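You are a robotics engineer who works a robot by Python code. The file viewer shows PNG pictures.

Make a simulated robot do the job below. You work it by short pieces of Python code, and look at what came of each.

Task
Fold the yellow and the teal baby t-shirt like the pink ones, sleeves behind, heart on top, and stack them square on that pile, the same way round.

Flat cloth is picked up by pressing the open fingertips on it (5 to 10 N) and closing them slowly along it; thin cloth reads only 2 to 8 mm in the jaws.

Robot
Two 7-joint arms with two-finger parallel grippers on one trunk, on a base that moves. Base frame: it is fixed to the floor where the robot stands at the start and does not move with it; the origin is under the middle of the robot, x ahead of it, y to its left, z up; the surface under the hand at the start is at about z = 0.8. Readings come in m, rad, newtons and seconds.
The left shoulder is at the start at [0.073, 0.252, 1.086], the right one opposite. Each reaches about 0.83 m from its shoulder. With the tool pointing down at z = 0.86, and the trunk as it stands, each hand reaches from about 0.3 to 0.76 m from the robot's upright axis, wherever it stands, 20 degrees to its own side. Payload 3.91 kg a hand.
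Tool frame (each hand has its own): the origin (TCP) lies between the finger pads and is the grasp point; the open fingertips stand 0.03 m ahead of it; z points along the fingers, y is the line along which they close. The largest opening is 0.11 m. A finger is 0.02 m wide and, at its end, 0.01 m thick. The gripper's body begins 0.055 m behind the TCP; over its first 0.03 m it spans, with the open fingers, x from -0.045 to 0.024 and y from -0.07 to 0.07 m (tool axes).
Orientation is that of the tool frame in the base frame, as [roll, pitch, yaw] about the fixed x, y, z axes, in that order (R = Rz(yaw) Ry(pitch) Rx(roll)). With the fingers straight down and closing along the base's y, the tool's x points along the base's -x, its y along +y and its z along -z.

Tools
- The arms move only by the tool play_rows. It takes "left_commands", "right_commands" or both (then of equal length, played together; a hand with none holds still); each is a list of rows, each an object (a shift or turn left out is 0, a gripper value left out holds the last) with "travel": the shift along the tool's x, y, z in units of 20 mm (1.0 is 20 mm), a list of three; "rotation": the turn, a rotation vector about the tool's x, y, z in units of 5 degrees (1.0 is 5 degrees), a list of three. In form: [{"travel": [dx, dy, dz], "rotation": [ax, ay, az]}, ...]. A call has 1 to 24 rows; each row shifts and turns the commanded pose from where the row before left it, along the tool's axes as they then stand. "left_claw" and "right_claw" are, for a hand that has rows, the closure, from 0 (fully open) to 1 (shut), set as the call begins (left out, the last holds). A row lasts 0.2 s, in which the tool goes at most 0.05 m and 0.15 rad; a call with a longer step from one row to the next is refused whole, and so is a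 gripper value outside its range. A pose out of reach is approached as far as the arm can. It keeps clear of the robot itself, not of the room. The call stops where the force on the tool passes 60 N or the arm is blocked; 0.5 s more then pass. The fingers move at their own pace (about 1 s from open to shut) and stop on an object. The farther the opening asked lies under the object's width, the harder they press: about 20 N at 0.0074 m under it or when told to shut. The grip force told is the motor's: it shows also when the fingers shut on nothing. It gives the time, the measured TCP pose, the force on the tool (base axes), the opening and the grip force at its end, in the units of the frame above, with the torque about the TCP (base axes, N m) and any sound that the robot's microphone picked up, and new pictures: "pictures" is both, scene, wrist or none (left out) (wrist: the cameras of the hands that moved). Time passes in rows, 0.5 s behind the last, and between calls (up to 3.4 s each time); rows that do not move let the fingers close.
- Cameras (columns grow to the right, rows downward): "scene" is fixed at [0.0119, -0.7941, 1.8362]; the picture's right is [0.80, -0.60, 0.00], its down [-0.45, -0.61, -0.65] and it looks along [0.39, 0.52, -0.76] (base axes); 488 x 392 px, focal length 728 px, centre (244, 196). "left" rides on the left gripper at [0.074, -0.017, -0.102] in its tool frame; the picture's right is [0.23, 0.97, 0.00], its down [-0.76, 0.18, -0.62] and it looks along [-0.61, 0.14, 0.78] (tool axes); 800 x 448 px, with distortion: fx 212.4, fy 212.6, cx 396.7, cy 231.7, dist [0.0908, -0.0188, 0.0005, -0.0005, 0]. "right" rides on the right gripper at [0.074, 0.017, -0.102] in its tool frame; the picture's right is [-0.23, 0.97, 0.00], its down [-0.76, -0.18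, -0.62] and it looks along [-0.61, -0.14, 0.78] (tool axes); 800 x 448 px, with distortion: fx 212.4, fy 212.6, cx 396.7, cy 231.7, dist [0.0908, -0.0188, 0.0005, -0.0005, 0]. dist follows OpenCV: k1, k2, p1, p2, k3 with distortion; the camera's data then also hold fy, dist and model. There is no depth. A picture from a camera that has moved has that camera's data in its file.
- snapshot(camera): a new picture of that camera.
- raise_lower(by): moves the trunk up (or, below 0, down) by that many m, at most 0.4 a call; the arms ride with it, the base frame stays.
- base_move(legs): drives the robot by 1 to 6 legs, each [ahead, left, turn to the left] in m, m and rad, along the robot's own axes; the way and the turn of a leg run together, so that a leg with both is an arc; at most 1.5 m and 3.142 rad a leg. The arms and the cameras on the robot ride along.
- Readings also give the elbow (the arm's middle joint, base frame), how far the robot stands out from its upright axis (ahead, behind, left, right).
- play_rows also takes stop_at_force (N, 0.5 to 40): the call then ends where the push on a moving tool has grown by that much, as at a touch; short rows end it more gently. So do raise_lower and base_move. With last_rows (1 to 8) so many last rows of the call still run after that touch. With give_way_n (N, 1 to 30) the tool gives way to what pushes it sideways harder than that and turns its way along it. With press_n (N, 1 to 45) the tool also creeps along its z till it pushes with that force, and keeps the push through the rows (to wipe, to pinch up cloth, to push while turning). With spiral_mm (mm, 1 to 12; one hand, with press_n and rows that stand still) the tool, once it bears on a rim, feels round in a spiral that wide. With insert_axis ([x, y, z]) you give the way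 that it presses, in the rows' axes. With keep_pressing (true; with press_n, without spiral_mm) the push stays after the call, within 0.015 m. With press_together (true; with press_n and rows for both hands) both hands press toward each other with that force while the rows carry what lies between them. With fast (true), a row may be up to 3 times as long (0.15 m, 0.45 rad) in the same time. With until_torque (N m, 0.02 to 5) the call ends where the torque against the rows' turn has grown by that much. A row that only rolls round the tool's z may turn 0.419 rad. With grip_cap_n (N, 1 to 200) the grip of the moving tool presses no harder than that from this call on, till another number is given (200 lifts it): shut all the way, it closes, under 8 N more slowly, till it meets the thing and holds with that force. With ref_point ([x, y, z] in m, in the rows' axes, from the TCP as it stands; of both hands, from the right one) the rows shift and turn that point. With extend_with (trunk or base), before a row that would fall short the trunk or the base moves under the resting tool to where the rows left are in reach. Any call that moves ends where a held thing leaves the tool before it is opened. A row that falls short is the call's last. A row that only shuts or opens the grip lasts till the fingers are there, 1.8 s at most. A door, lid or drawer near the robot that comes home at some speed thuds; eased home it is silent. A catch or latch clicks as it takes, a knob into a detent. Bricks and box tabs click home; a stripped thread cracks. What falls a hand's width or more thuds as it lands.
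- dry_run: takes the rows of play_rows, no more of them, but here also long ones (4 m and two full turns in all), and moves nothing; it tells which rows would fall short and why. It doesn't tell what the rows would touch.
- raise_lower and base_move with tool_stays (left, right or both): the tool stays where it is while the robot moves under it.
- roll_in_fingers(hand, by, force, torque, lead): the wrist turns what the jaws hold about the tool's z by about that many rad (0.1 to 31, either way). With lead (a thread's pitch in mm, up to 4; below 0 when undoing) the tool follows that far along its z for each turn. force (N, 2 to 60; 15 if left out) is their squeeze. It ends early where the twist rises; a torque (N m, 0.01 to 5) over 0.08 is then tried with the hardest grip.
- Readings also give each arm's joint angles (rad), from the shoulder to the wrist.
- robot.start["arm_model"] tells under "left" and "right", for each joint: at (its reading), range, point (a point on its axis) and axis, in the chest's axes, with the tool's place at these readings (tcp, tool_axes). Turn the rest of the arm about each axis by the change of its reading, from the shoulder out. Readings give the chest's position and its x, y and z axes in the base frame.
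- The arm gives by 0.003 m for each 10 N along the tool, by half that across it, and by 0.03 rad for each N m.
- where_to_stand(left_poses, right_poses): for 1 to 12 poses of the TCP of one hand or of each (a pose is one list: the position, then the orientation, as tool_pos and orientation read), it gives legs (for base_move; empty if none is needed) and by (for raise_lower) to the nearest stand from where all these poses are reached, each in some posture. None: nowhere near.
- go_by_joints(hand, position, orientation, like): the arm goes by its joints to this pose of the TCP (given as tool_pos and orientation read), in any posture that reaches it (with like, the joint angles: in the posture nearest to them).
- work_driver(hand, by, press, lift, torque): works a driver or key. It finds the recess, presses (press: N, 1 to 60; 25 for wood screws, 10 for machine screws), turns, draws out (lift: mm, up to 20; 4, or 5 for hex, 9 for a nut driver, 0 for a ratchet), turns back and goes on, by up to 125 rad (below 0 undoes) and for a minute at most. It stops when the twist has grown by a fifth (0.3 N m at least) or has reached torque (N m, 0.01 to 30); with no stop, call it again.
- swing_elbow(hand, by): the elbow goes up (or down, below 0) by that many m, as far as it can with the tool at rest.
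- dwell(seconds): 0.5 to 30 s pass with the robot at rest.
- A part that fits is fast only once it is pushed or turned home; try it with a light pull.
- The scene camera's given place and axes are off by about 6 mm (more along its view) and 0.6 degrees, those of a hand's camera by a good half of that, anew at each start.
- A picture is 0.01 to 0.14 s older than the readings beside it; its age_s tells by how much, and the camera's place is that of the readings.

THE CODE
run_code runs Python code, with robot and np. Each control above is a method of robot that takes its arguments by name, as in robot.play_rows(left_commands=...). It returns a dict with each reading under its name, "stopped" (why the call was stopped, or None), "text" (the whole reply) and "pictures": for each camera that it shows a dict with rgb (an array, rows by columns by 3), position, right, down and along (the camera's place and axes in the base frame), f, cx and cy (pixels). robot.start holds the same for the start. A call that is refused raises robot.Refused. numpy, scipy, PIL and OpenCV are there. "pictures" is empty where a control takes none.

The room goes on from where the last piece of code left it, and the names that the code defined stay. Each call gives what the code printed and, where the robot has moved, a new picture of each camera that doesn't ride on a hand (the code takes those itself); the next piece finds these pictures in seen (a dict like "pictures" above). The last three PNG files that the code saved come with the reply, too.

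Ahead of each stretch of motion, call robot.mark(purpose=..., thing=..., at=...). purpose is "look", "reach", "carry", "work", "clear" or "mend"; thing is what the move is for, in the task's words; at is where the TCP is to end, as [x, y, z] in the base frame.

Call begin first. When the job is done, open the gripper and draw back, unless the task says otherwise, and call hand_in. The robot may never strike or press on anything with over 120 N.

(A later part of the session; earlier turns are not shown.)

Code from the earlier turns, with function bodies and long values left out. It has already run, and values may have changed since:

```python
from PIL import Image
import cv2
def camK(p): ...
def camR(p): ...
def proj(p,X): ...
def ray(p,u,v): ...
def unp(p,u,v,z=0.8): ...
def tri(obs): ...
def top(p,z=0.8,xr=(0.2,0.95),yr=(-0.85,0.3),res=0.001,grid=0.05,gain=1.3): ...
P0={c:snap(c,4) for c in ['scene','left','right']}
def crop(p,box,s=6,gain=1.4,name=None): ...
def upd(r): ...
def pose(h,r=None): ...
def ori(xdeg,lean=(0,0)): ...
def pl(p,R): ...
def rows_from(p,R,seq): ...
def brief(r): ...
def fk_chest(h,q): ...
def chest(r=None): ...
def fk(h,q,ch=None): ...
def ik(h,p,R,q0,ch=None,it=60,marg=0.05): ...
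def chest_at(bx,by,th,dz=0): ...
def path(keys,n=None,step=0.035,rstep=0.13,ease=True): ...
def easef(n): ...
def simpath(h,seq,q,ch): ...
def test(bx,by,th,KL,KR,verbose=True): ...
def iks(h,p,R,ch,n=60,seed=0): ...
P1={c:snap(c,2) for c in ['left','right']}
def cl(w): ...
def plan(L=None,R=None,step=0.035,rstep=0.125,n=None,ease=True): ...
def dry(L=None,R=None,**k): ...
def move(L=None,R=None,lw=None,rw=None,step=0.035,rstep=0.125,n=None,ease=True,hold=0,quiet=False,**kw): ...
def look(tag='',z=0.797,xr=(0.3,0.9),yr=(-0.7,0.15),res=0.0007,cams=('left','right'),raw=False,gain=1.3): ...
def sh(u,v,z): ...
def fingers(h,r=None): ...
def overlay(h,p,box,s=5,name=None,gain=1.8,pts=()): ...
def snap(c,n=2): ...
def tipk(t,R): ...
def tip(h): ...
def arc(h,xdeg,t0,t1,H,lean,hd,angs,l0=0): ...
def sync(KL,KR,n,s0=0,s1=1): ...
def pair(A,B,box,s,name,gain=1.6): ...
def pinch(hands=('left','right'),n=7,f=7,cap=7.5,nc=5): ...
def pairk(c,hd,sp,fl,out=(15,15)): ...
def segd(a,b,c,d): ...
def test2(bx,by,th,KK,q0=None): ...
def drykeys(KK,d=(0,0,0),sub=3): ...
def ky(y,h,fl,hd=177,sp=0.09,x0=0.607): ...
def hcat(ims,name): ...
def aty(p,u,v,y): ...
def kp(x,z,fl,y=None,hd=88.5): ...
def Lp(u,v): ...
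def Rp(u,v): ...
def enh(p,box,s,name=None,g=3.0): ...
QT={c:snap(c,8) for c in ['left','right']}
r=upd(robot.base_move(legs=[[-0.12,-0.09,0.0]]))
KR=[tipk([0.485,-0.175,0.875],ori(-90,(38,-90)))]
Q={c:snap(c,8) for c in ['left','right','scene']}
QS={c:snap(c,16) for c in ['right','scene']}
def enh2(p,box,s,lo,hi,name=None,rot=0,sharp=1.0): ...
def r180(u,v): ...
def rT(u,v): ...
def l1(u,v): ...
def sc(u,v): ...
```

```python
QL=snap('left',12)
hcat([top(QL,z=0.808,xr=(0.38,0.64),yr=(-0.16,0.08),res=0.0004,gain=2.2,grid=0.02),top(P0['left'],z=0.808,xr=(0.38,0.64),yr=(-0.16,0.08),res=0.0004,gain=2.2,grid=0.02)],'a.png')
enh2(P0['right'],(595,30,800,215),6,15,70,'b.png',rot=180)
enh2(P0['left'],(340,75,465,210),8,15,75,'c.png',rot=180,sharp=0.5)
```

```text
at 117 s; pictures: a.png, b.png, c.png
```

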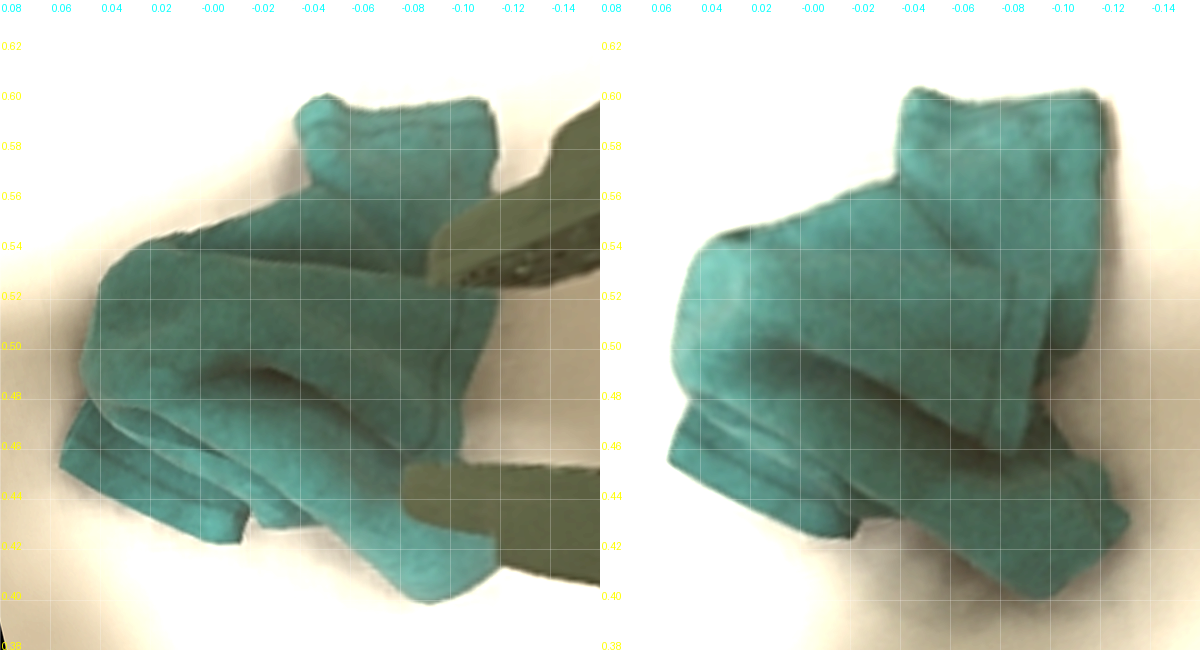

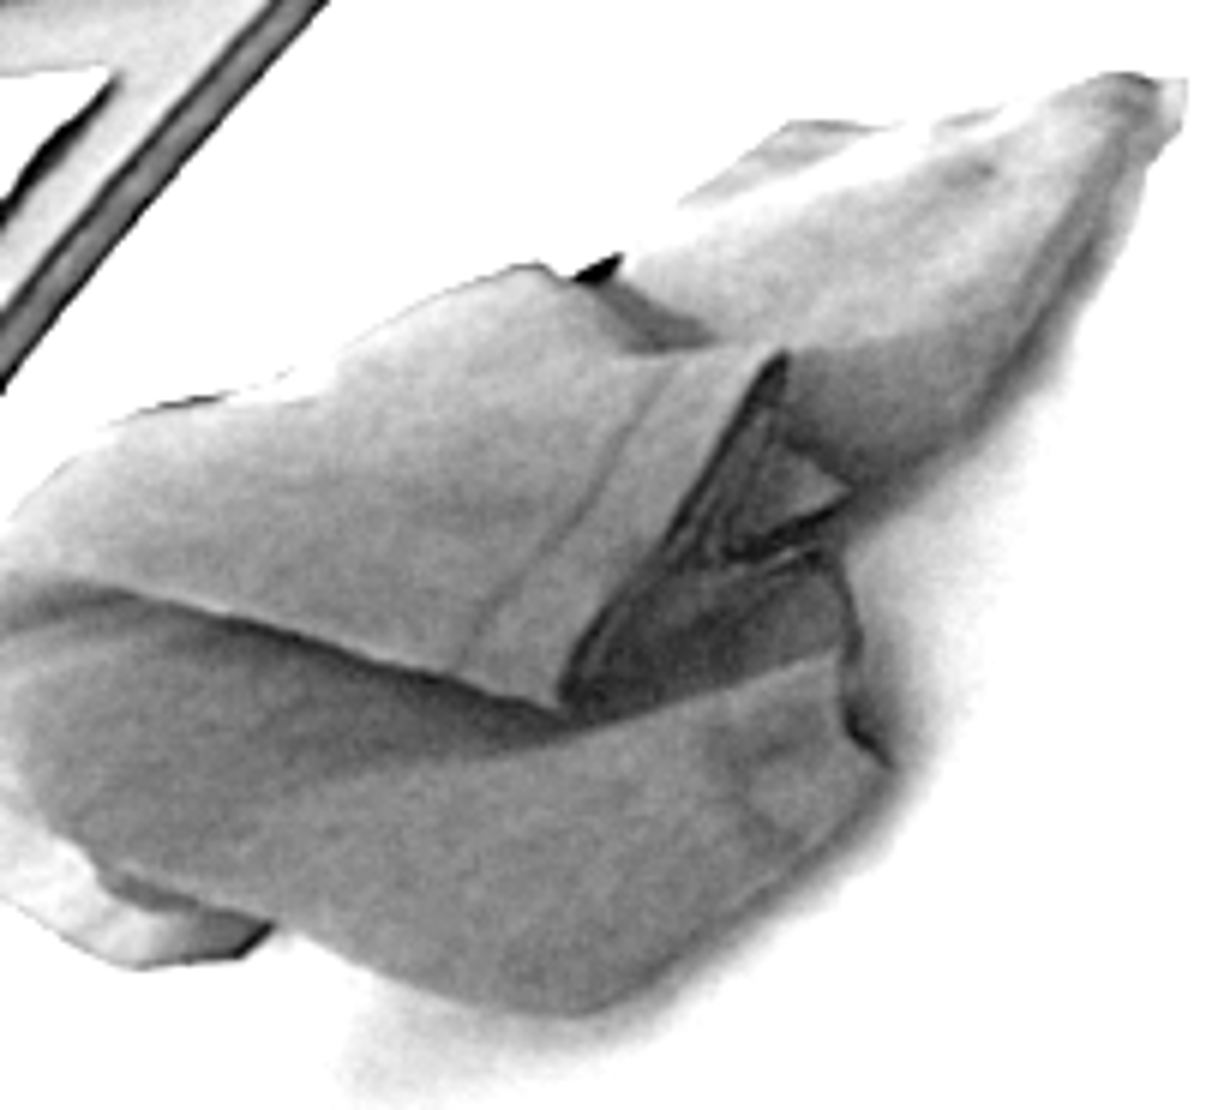

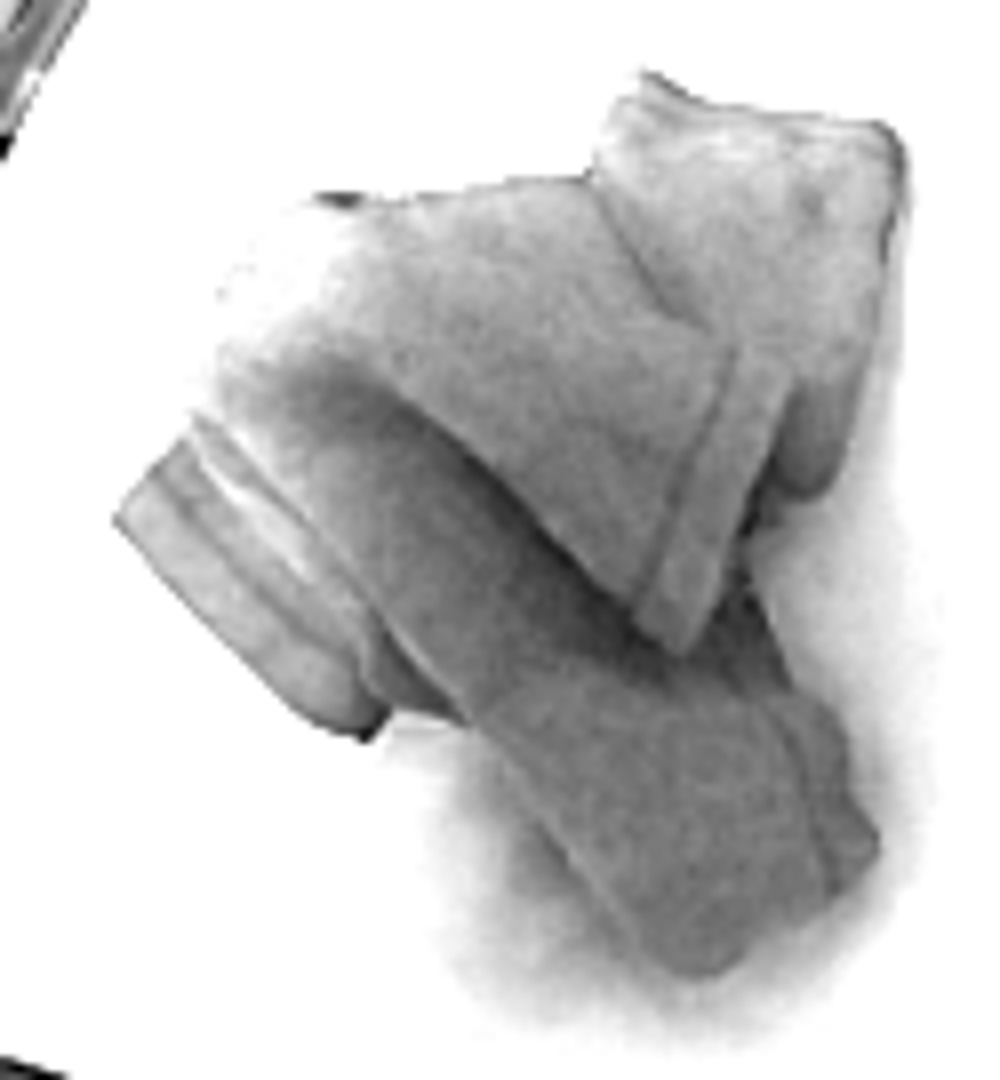

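```python
RA=ori(-5,(50,-95))
KR=[tipk([0.497,-0.15,0.878],ori(-48,(44,-92))),tipk([0.504,-0.108,0.862],RA)]
dry(R=KR,step=0.025)
move(R=KR,step=0.025,rw=0.04)
Q={c:snap(c,8) for c in ['left','right']}
overlay('right',Q['right'],(270,60,530,280),5,'a.png',gain=2.5,pts=[[0.517,-0.101,0.84],[0.429,-0.129,0.805]])
```

```text
14 rows; every row is in reach
t 120.0 stopped None base [0.0381, -0.0991, -0.018] out [0.55, 0.31, 0.49, 0.52]
left [0.4488 0.0032 0.9889] [2.998 0.09  1.529] F [0.1, 0.1, -0.2] w 0.0304 g 0.0 elb [0.405, 0.323, 1.1161] q [2.19, 0.639, -1.349, 2.21, 1.646, -1.658, -0.016]
right [ 0.5016 -0.131   0.8814] [-2.267  0.005 -0.08 ] F [-0.7, 1.4, 0.5] w 0.0401 g 0.1 elb [0.359, -0.5551, 0.983] q [1.688, 0.728, -1.325, 2.016, 1.553, -0.829, -1.932]
at 120 s; pictures: scene, a.png
```

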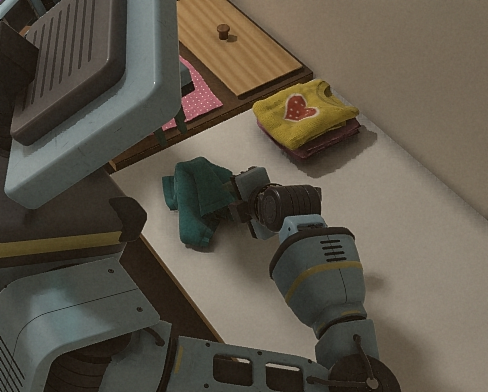

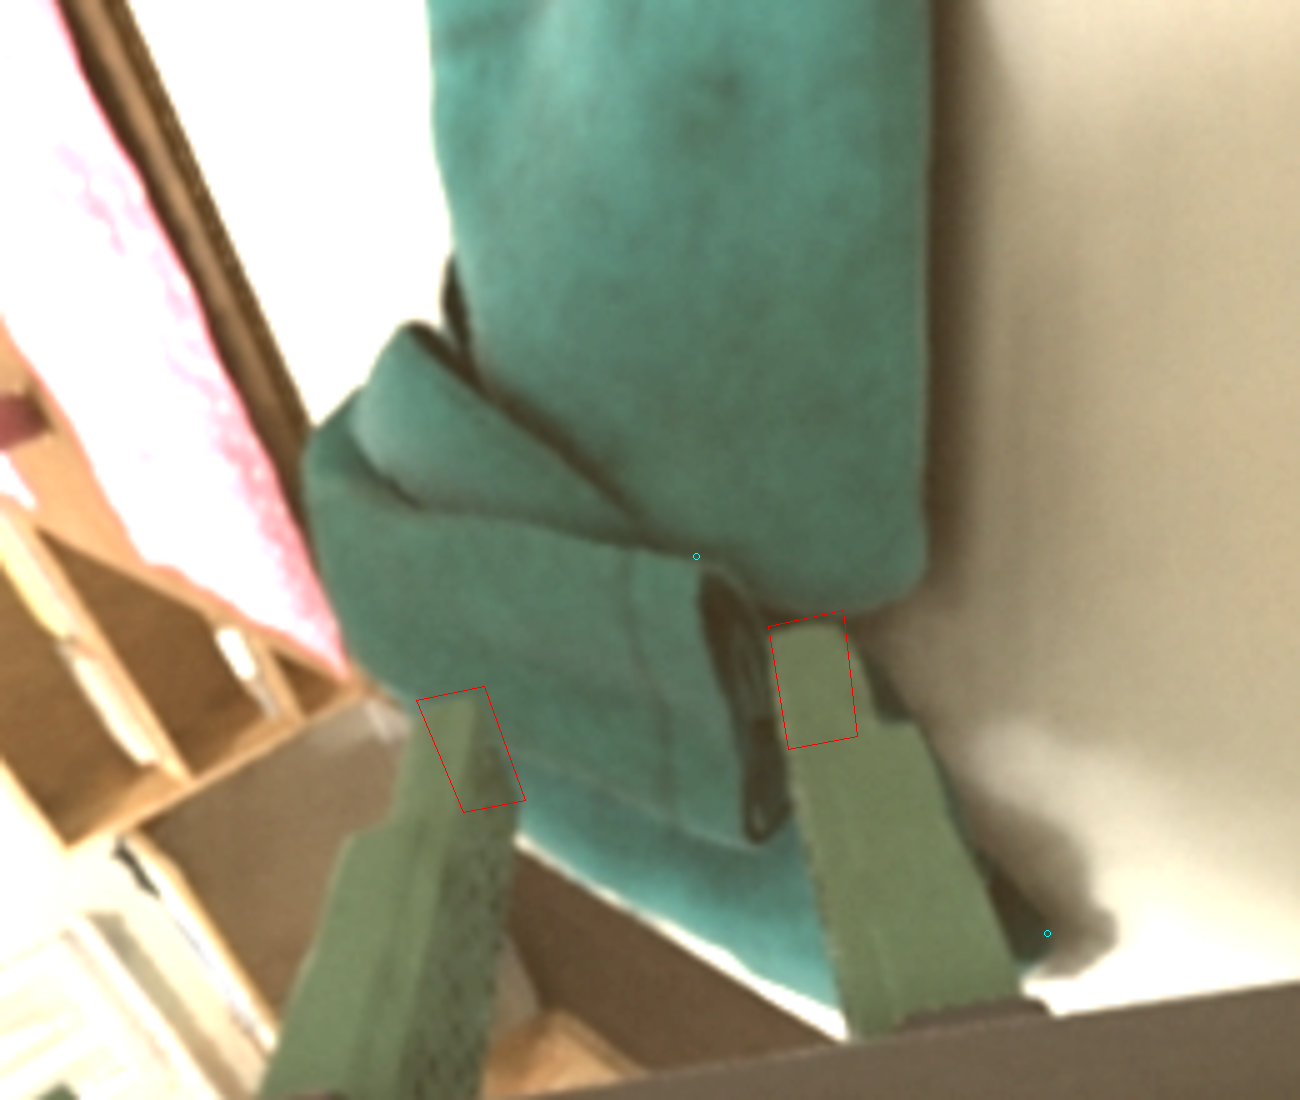

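```python
QA=snap('right',24)
enh2(QA,(385,155,445,240),13,12,62,'a.png',sharp=1.5)
```

```text
at 120 s; pictures: a.png
```

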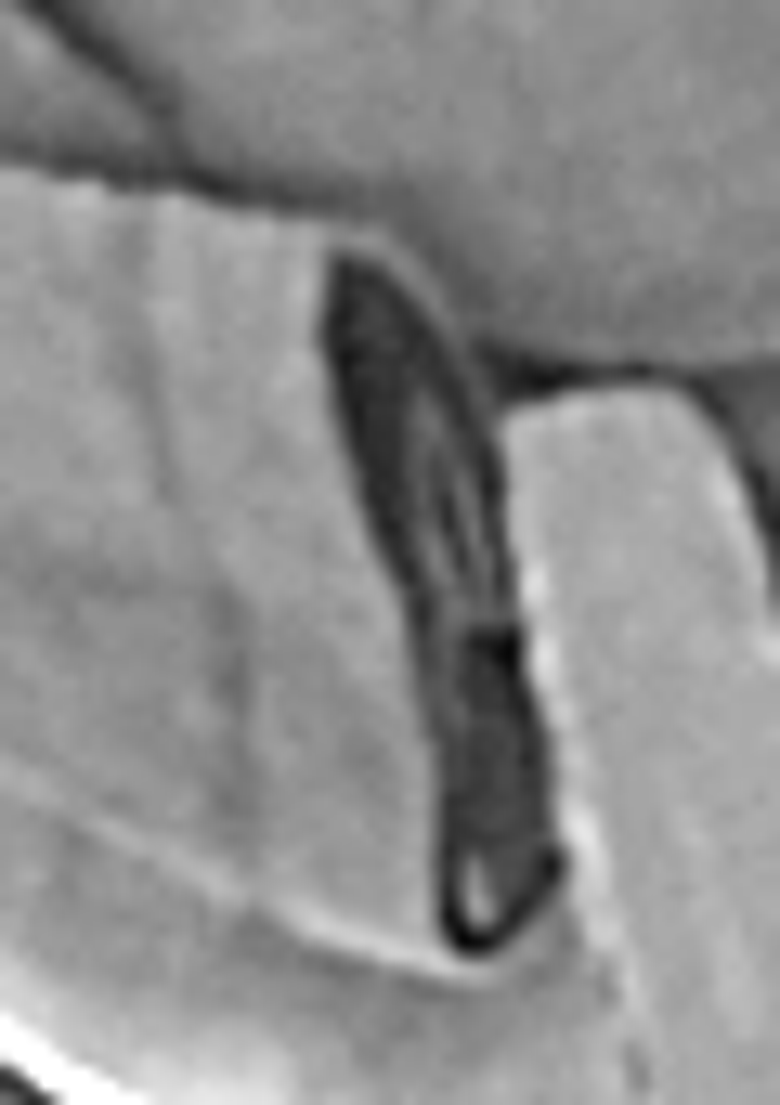

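```python
robot.mark(purpose='reach',thing='teal baby t-shirt, near hem corner',at=[0.431,-0.106,0.835])
KR=[tipk([0.49,-0.135,0.885],ori(-45,(35,-95))),tipk([0.46,-0.13,0.885],ori(-100,(17,-95))),tipk([0.432,-0.11,0.85],ori(-147))]
KL=[tipk([0.46,0.04,0.965],ori(88,(10,120))),tipk([0.475,0.075,0.97],ori(88,(14,100))),tipk([0.49,0.10,0.975],ori(88,(20,88)))]
a=sync(KL,KR,24); t=robot.dry_run(**a)['text']; print(t,max(np.linalg.norm(x['rotation'])*5 for x in a['right_commands']))
if 'every row' in t:
    r=upd(robot.play_rows(**a,right_claw=cl(0.034))); brief(r)
Q={c:snap(c,8) for c in ['left','right']}
overlay('right',Q['right'],(270,60,530,280),5,'a.png',gain=2.5,pts=[[0.429,-0.129,0.805]])
top(Q['right'],z=0.808,xr=(0.38,0.52),yr=(-0.16,-0.02),res=0.0002,gain=2.5,grid=0.02).save('b.png')
```

```text
every row is in reach 7.721177395483744
t 125.4 stopped None base [0.0381, -0.0991, -0.018] out [0.5, 0.31, 0.59, 0.37]
left [0.4908 0.1102 1.0039] [3.142 0.344 1.54 ] F [-0.1, -0.2, -0.2] w 0.0304 g 0.2 elb [0.3251, 0.4149, 1.0859] q [2.049, 1.002, -1.192, 2.042, 1.871, -1.581, -0.51]
right [ 0.4317 -0.1096  0.8798] [ 3.142e+00 -2.000e-03 -2.569e+00] F [0.6, 0.4, 0.0] w 0.035 g 0.0 elb [0.4401, -0.4171, 1.0559] q [2.009, 0.274, -1.527, 1.983, 1.492, -1.625, 1.121]
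at 125 s; pictures: scene, a.png, b.png
```

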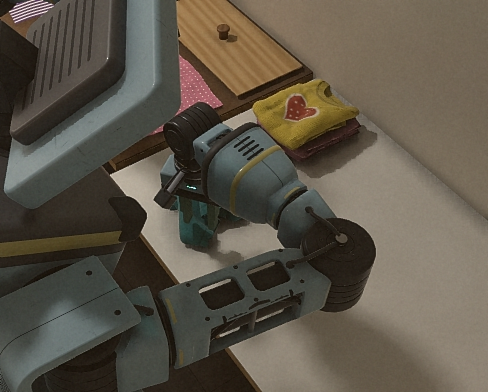

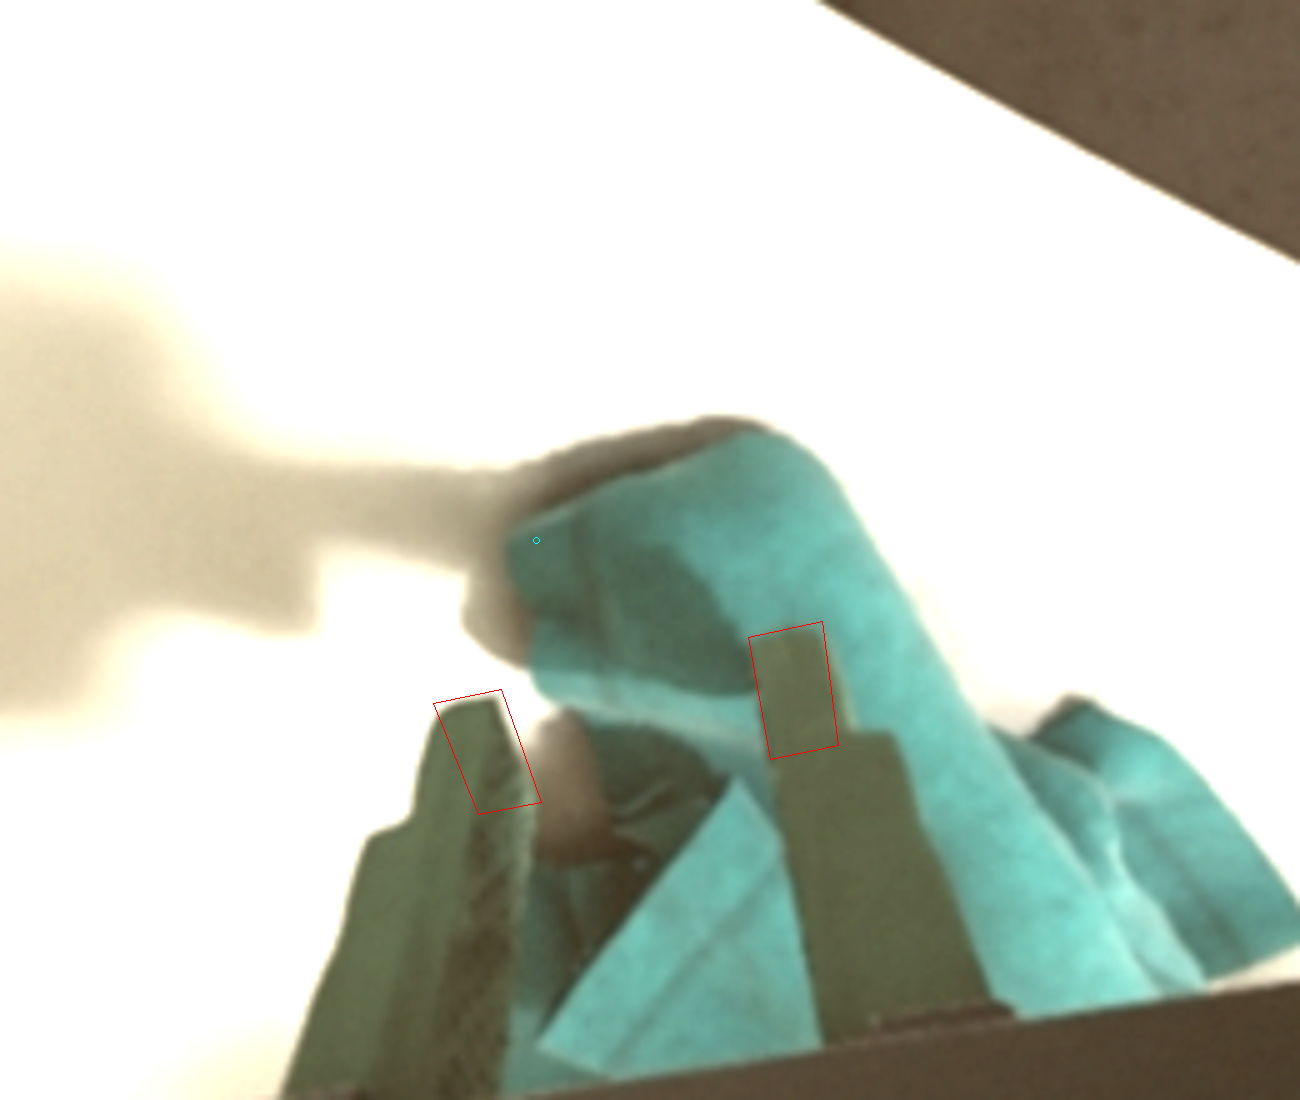

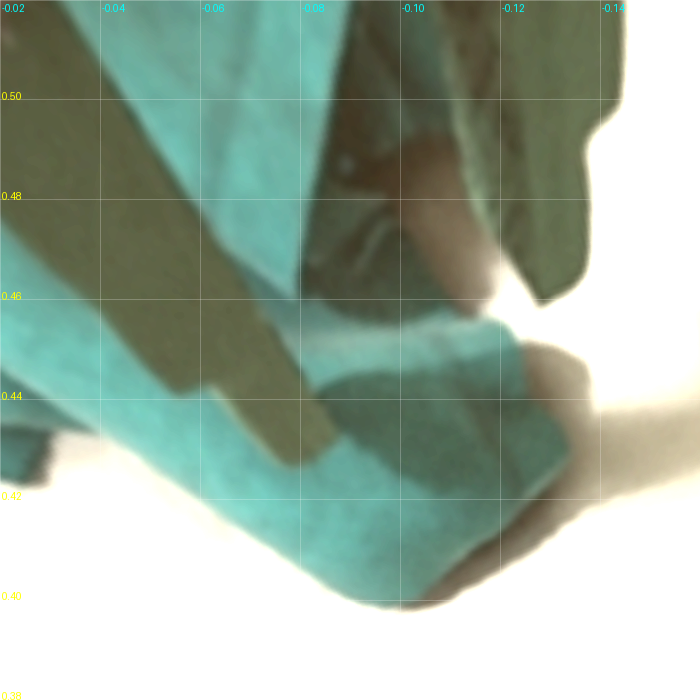

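```python
move(R=[([0.430,-0.110,0.841],ori(-147))],step=0.02)
robot.mark(purpose='work',thing='teal baby t-shirt, pinch hem corner',at=[0.430,-0.110,0.834])
pinch(hands=('right',),n=6)
Q={c:snap(c,3) for c in ['right']}
overlay('right',Q['right'],(270,60,530,280),5,'a.png',gain=2.5)
```

```text
t 126.8 stopped None base [0.0381, -0.0991, -0.018] out [0.5, 0.31, 0.59, 0.37]
left [0.4908 0.1102 1.004 ] [3.142 0.342 1.54 ] F [0.0, -0.3, -0.2] w 0.0304 g 0.0 elb [0.326, 0.4151, 1.0861] q [2.053, 1.002, -1.192, 2.042, 1.873, -1.583, -0.51]
right [ 0.4305 -0.1099  0.8411] [-3.140e+00 -2.000e-03 -2.567e+00] F [0.1, 0.7, 0.6] w 0.0342 g 0.1 elb [0.4381, -0.418, 1.0371] q [1.962, 0.276, -1.597, 1.976, 1.415, -1.569, 1.117]
t 128.2 stopped None base [0.0381, -0.0991, -0.018] out [0.5, 0.31, 0.59, 0.37]
left [0.4905 0.11   1.0039] [3.142 0.342 1.54 ] F [0.0, -0.2, -0.2] w 0.0304 g 0.1 elb [0.326, 0.4151, 1.0861] q [2.053, 1.002, -1.192, 2.042, 1.871, -1.583, -0.51]
right [ 0.4307 -0.1093  0.8358] [ 3.14   0.    -2.568] F [0.1, -0.3, 6.9] w 0.0338 g 0.1 elb [0.437, -0.4179, 1.033] q [1.95, 0.276, -1.602, 1.97, 1.403, -1.56, 1.114]
t 131.6 stopped None base [0.0381, -0.0991, -0.018] out [0.5, 0.31, 0.59, 0.37]
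left [0.4905 0.1103 1.004 ] [3.142 0.342 1.54 ] F [-0.1, -0.3, -0.2] w 0.0304 g 0.0 elb [0.326, 0.4151, 1.0861] q [2.053, 1.002, -1.192, 2.042, 1.873, -1.583, -0.51]
right [ 0.4302 -0.1091  0.8358] [ 3.142e+00  2.000e-03 -2.560e+00] F [-0.6, 1.5, 7.2] w 0.0046 g 8.7 elb [0.437, -0.4179, 1.033] q [1.95, 0.276, -1.602, 1.972, 1.4, -1.562, 1.108]
at 132 s; pictures: scene, a.png
```

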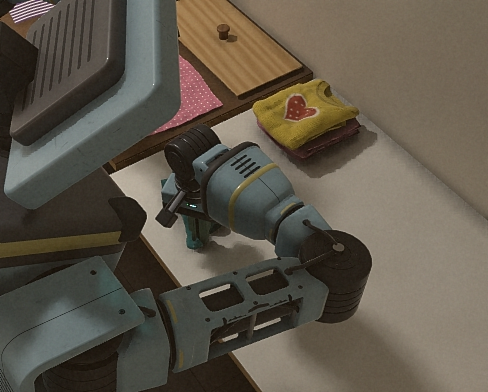

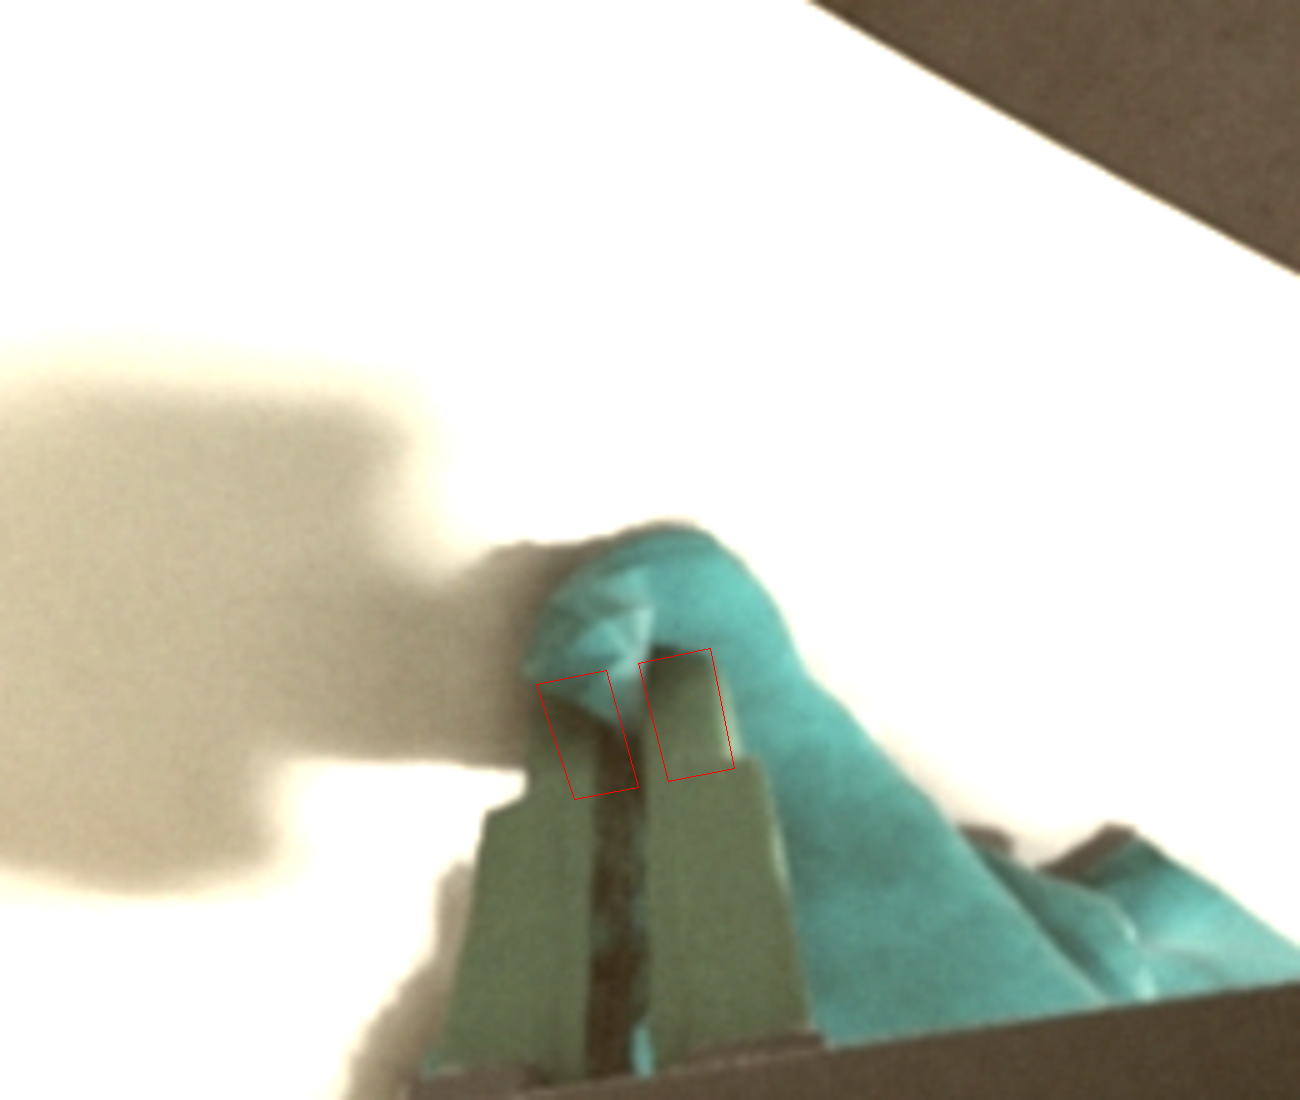

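```python
KR=[tipk([0.435,-0.112,0.86],ori(-145)),tipk([0.455,-0.125,0.95],ori(-135,(8,-130))),tipk([0.48,-0.16,1.05],ori(-120,(20,-130))),tipk([0.50,-0.19,1.15],ori(-105,(33,-130))),tipk([0.51,-0.21,1.23],ori(-90,(45,-130)))]
KL=[tipk([0.49,0.10,0.975],ori(88,(24,88))),tipk([0.492,0.09,0.975],ori(88,(33,90))),tipk([0.495,0.07,0.975],ori(88,(44,92))),tipk([0.498,0.04,0.975],ori(88,(55,94))),tipk([0.50,0.01,0.975],ori(88,(65,96)))]
a=sync(KL,KR,22); t=robot.dry_run(**a)['text']; print(t,max(np.linalg.norm(x['rotation'])*5 for x in a['right_commands']))
robot.mark(purpose='work',thing='lift the teal baby t-shirt to hang it out',at=list(KR[-1][0]))
if 'every row' in t:
    r=upd(robot.play_rows(**a,grip_cap_n=12)); brief(r)
    Q={c:snap(c,4) for c in ['left','right','scene']}
    crop(Q['left'],(200,0,600,300),3,gain=2).rotate(180).save('a.png')
    crop(Q['right'],(200,0,600,300),3,gain=2,name='b.png')
    crop(Q['scene'],(100,0,420,340),3,gain=2,name='c.png')
```

```text
every row is in reach 4.8590821503786294
t 139.9 stopped None base [0.0381, -0.0991, -0.018] out [0.5, 0.31, 0.62, 0.52]
left [0.4964 0.0369 0.9879] [2.859 1.119 1.356] F [0.0, -0.1, -0.5] w 0.0304 g 0.1 elb [0.2791, 0.4378, 1.022] q [1.637, 1.124, -1.072, 2.124, 2.135, -0.782, -0.908]
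right [ 0.4958 -0.2261  1.2497] [-2.571  0.571 -1.407] F [-0.3, 0.8, -0.5] w 0.0043 g 11.6 elb [0.3681, -0.5499, 1.1731] q [2.367, 0.693, -0.866, 1.906, 1.737, -1.593, -0.225]
at 141 s; pictures: scene, a.png, b.png, c.png
```

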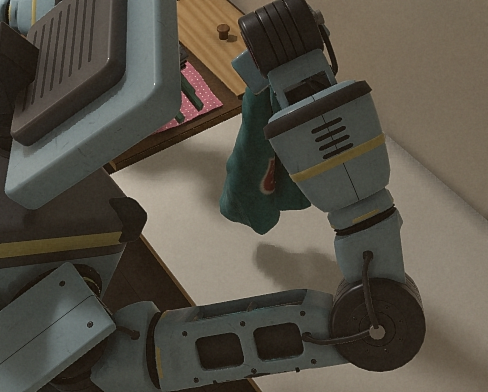

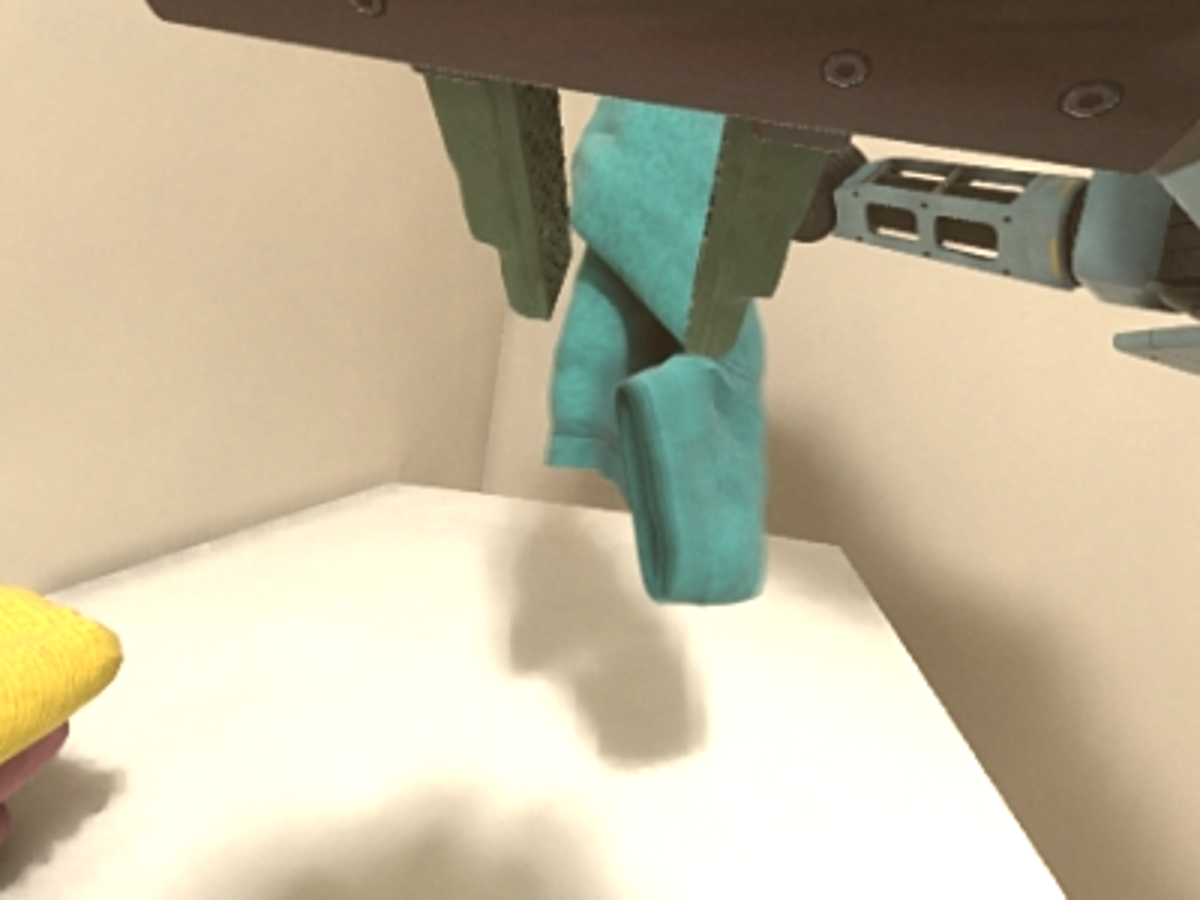

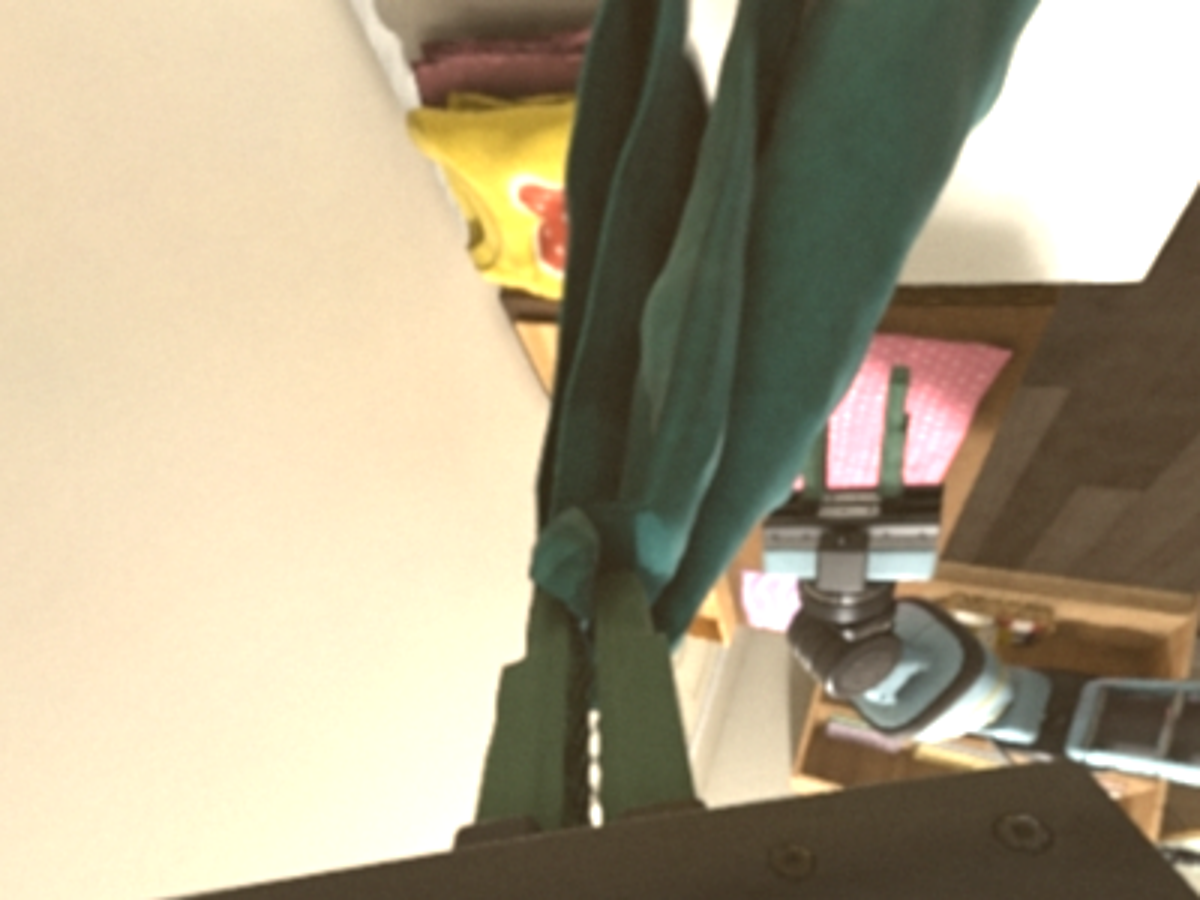

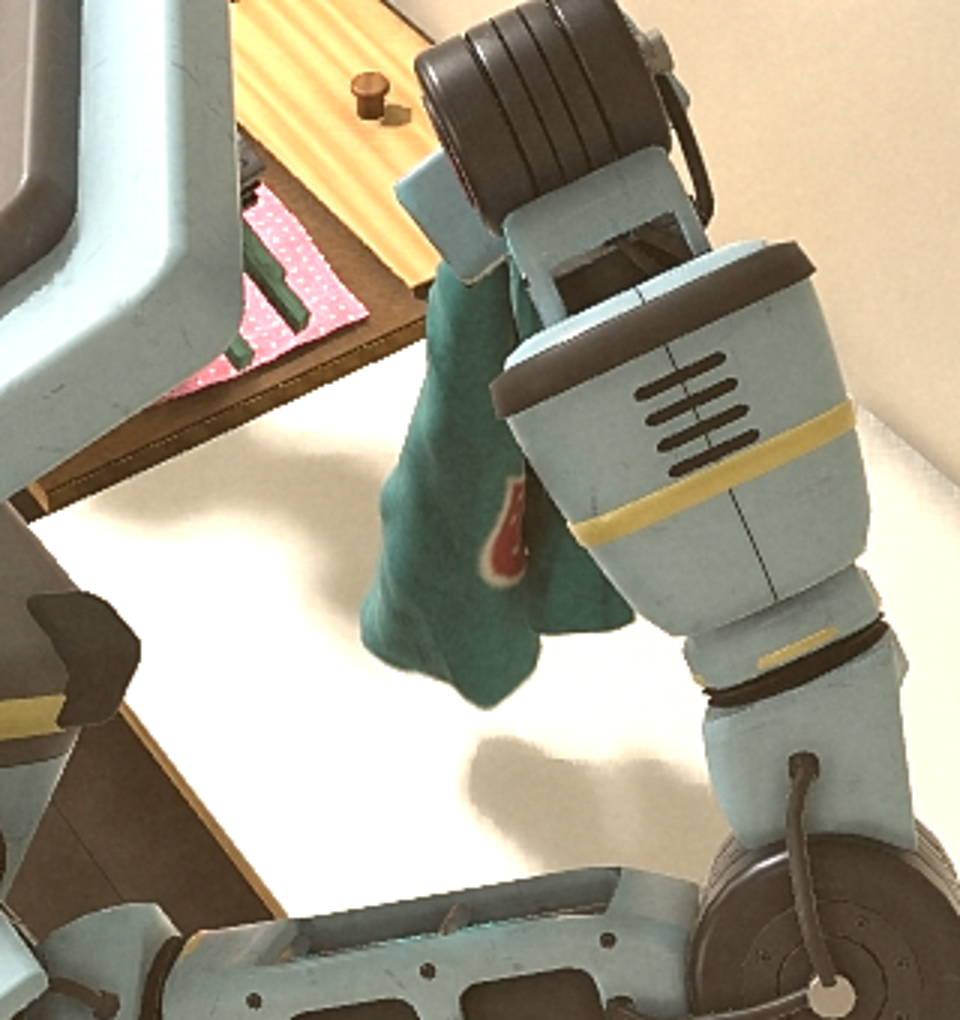

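```python
Q={c:snap(c,10) for c in ['left','right','scene']}
crop(Q['right'],(200,0,700,260),3,gain=3,name='a.png')
enh2(Q['left'],(335,90,425,275),7,20,110,'b.png',rot=180,sharp=0.7)
enh2(Q['scene'],(210,80,320,245),7,10,70,'c.png',sharp=0.3)
print(tip('right'))
print(tri([(Q['left'],600-770/3,300-600/3),(Q['scene'],100+365/3,640/3)]))
for y in [-0.15,-0.2,-0.25]: print(aty(Q['left'],600-660/3,300-600/3,y).round(3),aty(Q['left'],600-550/3,300-465/3,y).round(3))
```

```text
[ 0.50956193 -0.20999478  1.2284578 ]
(array([ 0.45296165, -0.1386039 ,  0.87713   ]), [0.001759646986007975, 0.001759646986008051])
[ 0.495 -0.15   0.867] [ 0.548 -0.15   0.913]
[ 0.497 -0.2    0.851] [ 0.559 -0.2    0.905]
[ 0.5   -0.25   0.836] [ 0.57  -0.25   0.898]
at 142 s; pictures: a.png, b.png, c.png
```

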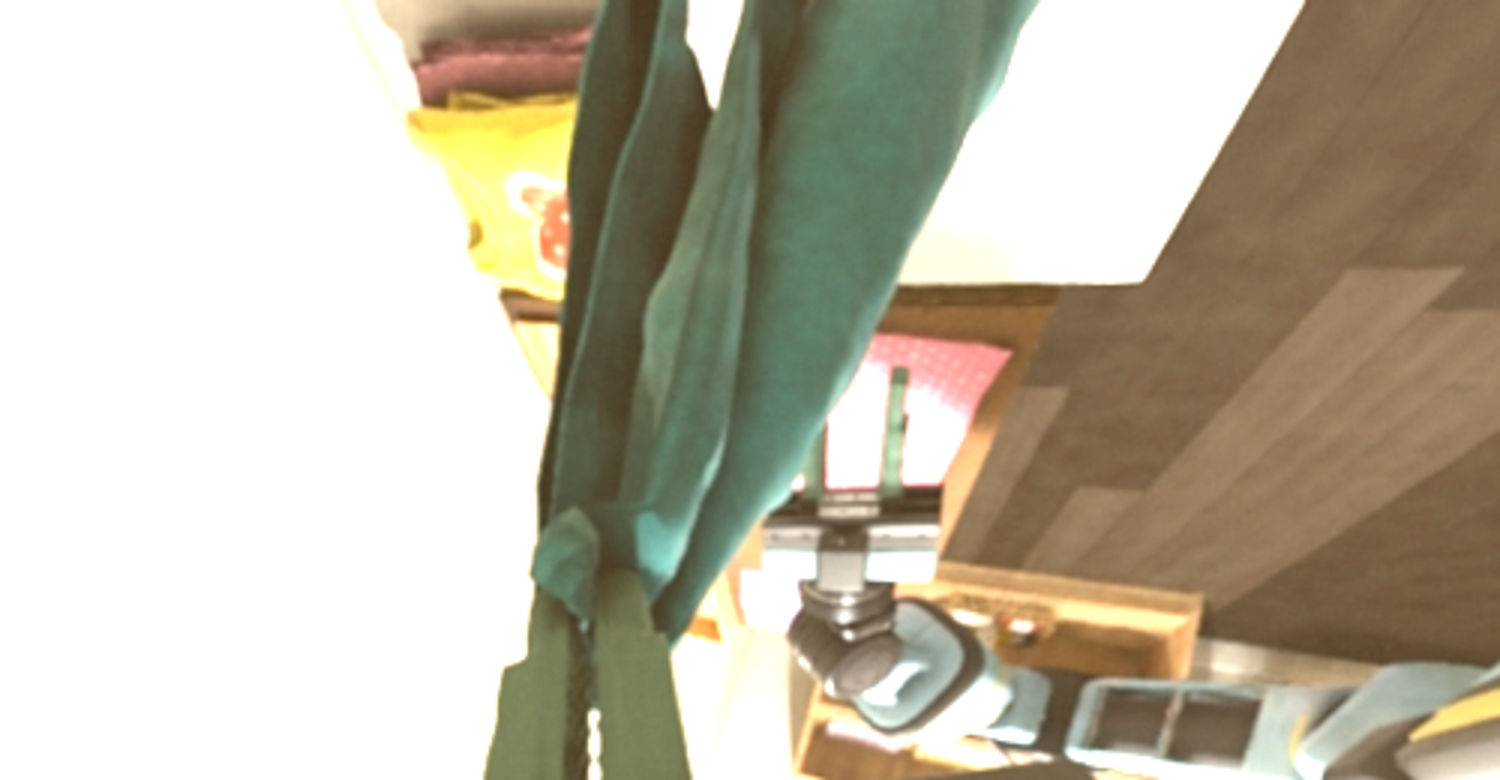

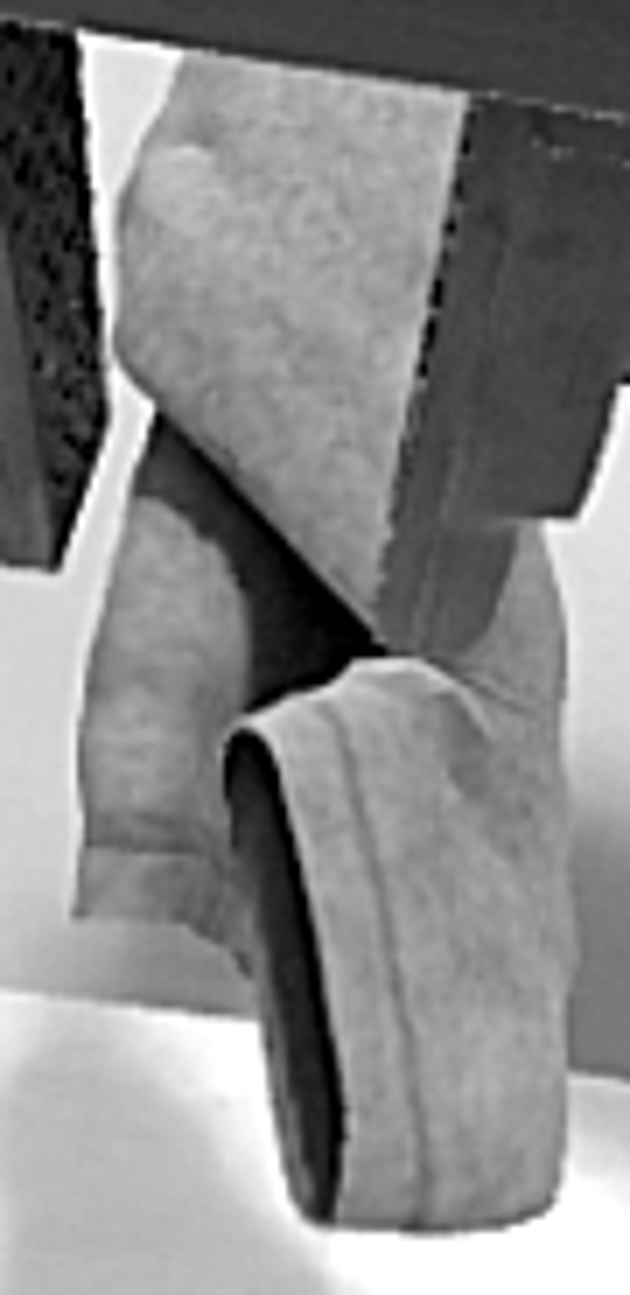

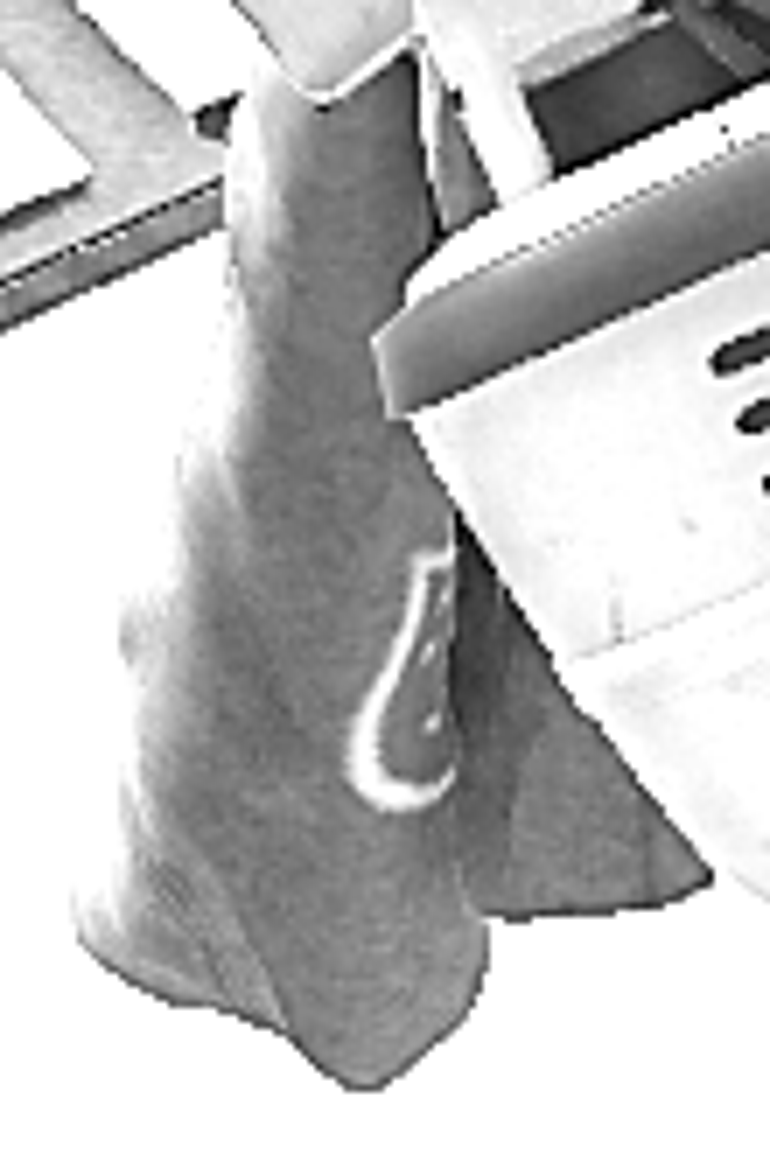

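```python
robot.mark(purpose='reach',thing='teal baby t-shirt, hanging hem corner',at=[0.54,-0.13,1.08])
KL=[tipk([0.55,-0.02,1.11],ori(80,(82,80)))]
dry(L=KL,step=0.025)
move(L=KL,step=0.025)
Q2={c:snap(c,10) for c in ['left']}
crop(Q2['left'],(250,0,550,290),4,gain=2).rotate(180).save('a.png')
```

```text
7 rows; every row is in reach
t 143.4 stopped None base [0.0381, -0.0991, -0.018] out [0.6, 0.31, 0.55, 0.52]
left [0.5549 0.0099 1.1146] [3.124 1.431 1.379] F [0.0, -0.4, -0.5] w 0.0304 g 0.0 elb [0.363, 0.3708, 1.022] q [1.77, 0.799, -0.92, 1.676, 2.531, -1.105, -1.016]
right [ 0.4958 -0.2259  1.2493] [-2.571  0.571 -1.409] F [-0.4, 0.7, -0.3] w 0.0043 g 11.3 elb [0.3679, -0.551, 1.174] q [2.36, 0.695, -0.867, 1.911, 1.735, -1.59, -0.223]
at 143 s; pictures: scene, a.png
```

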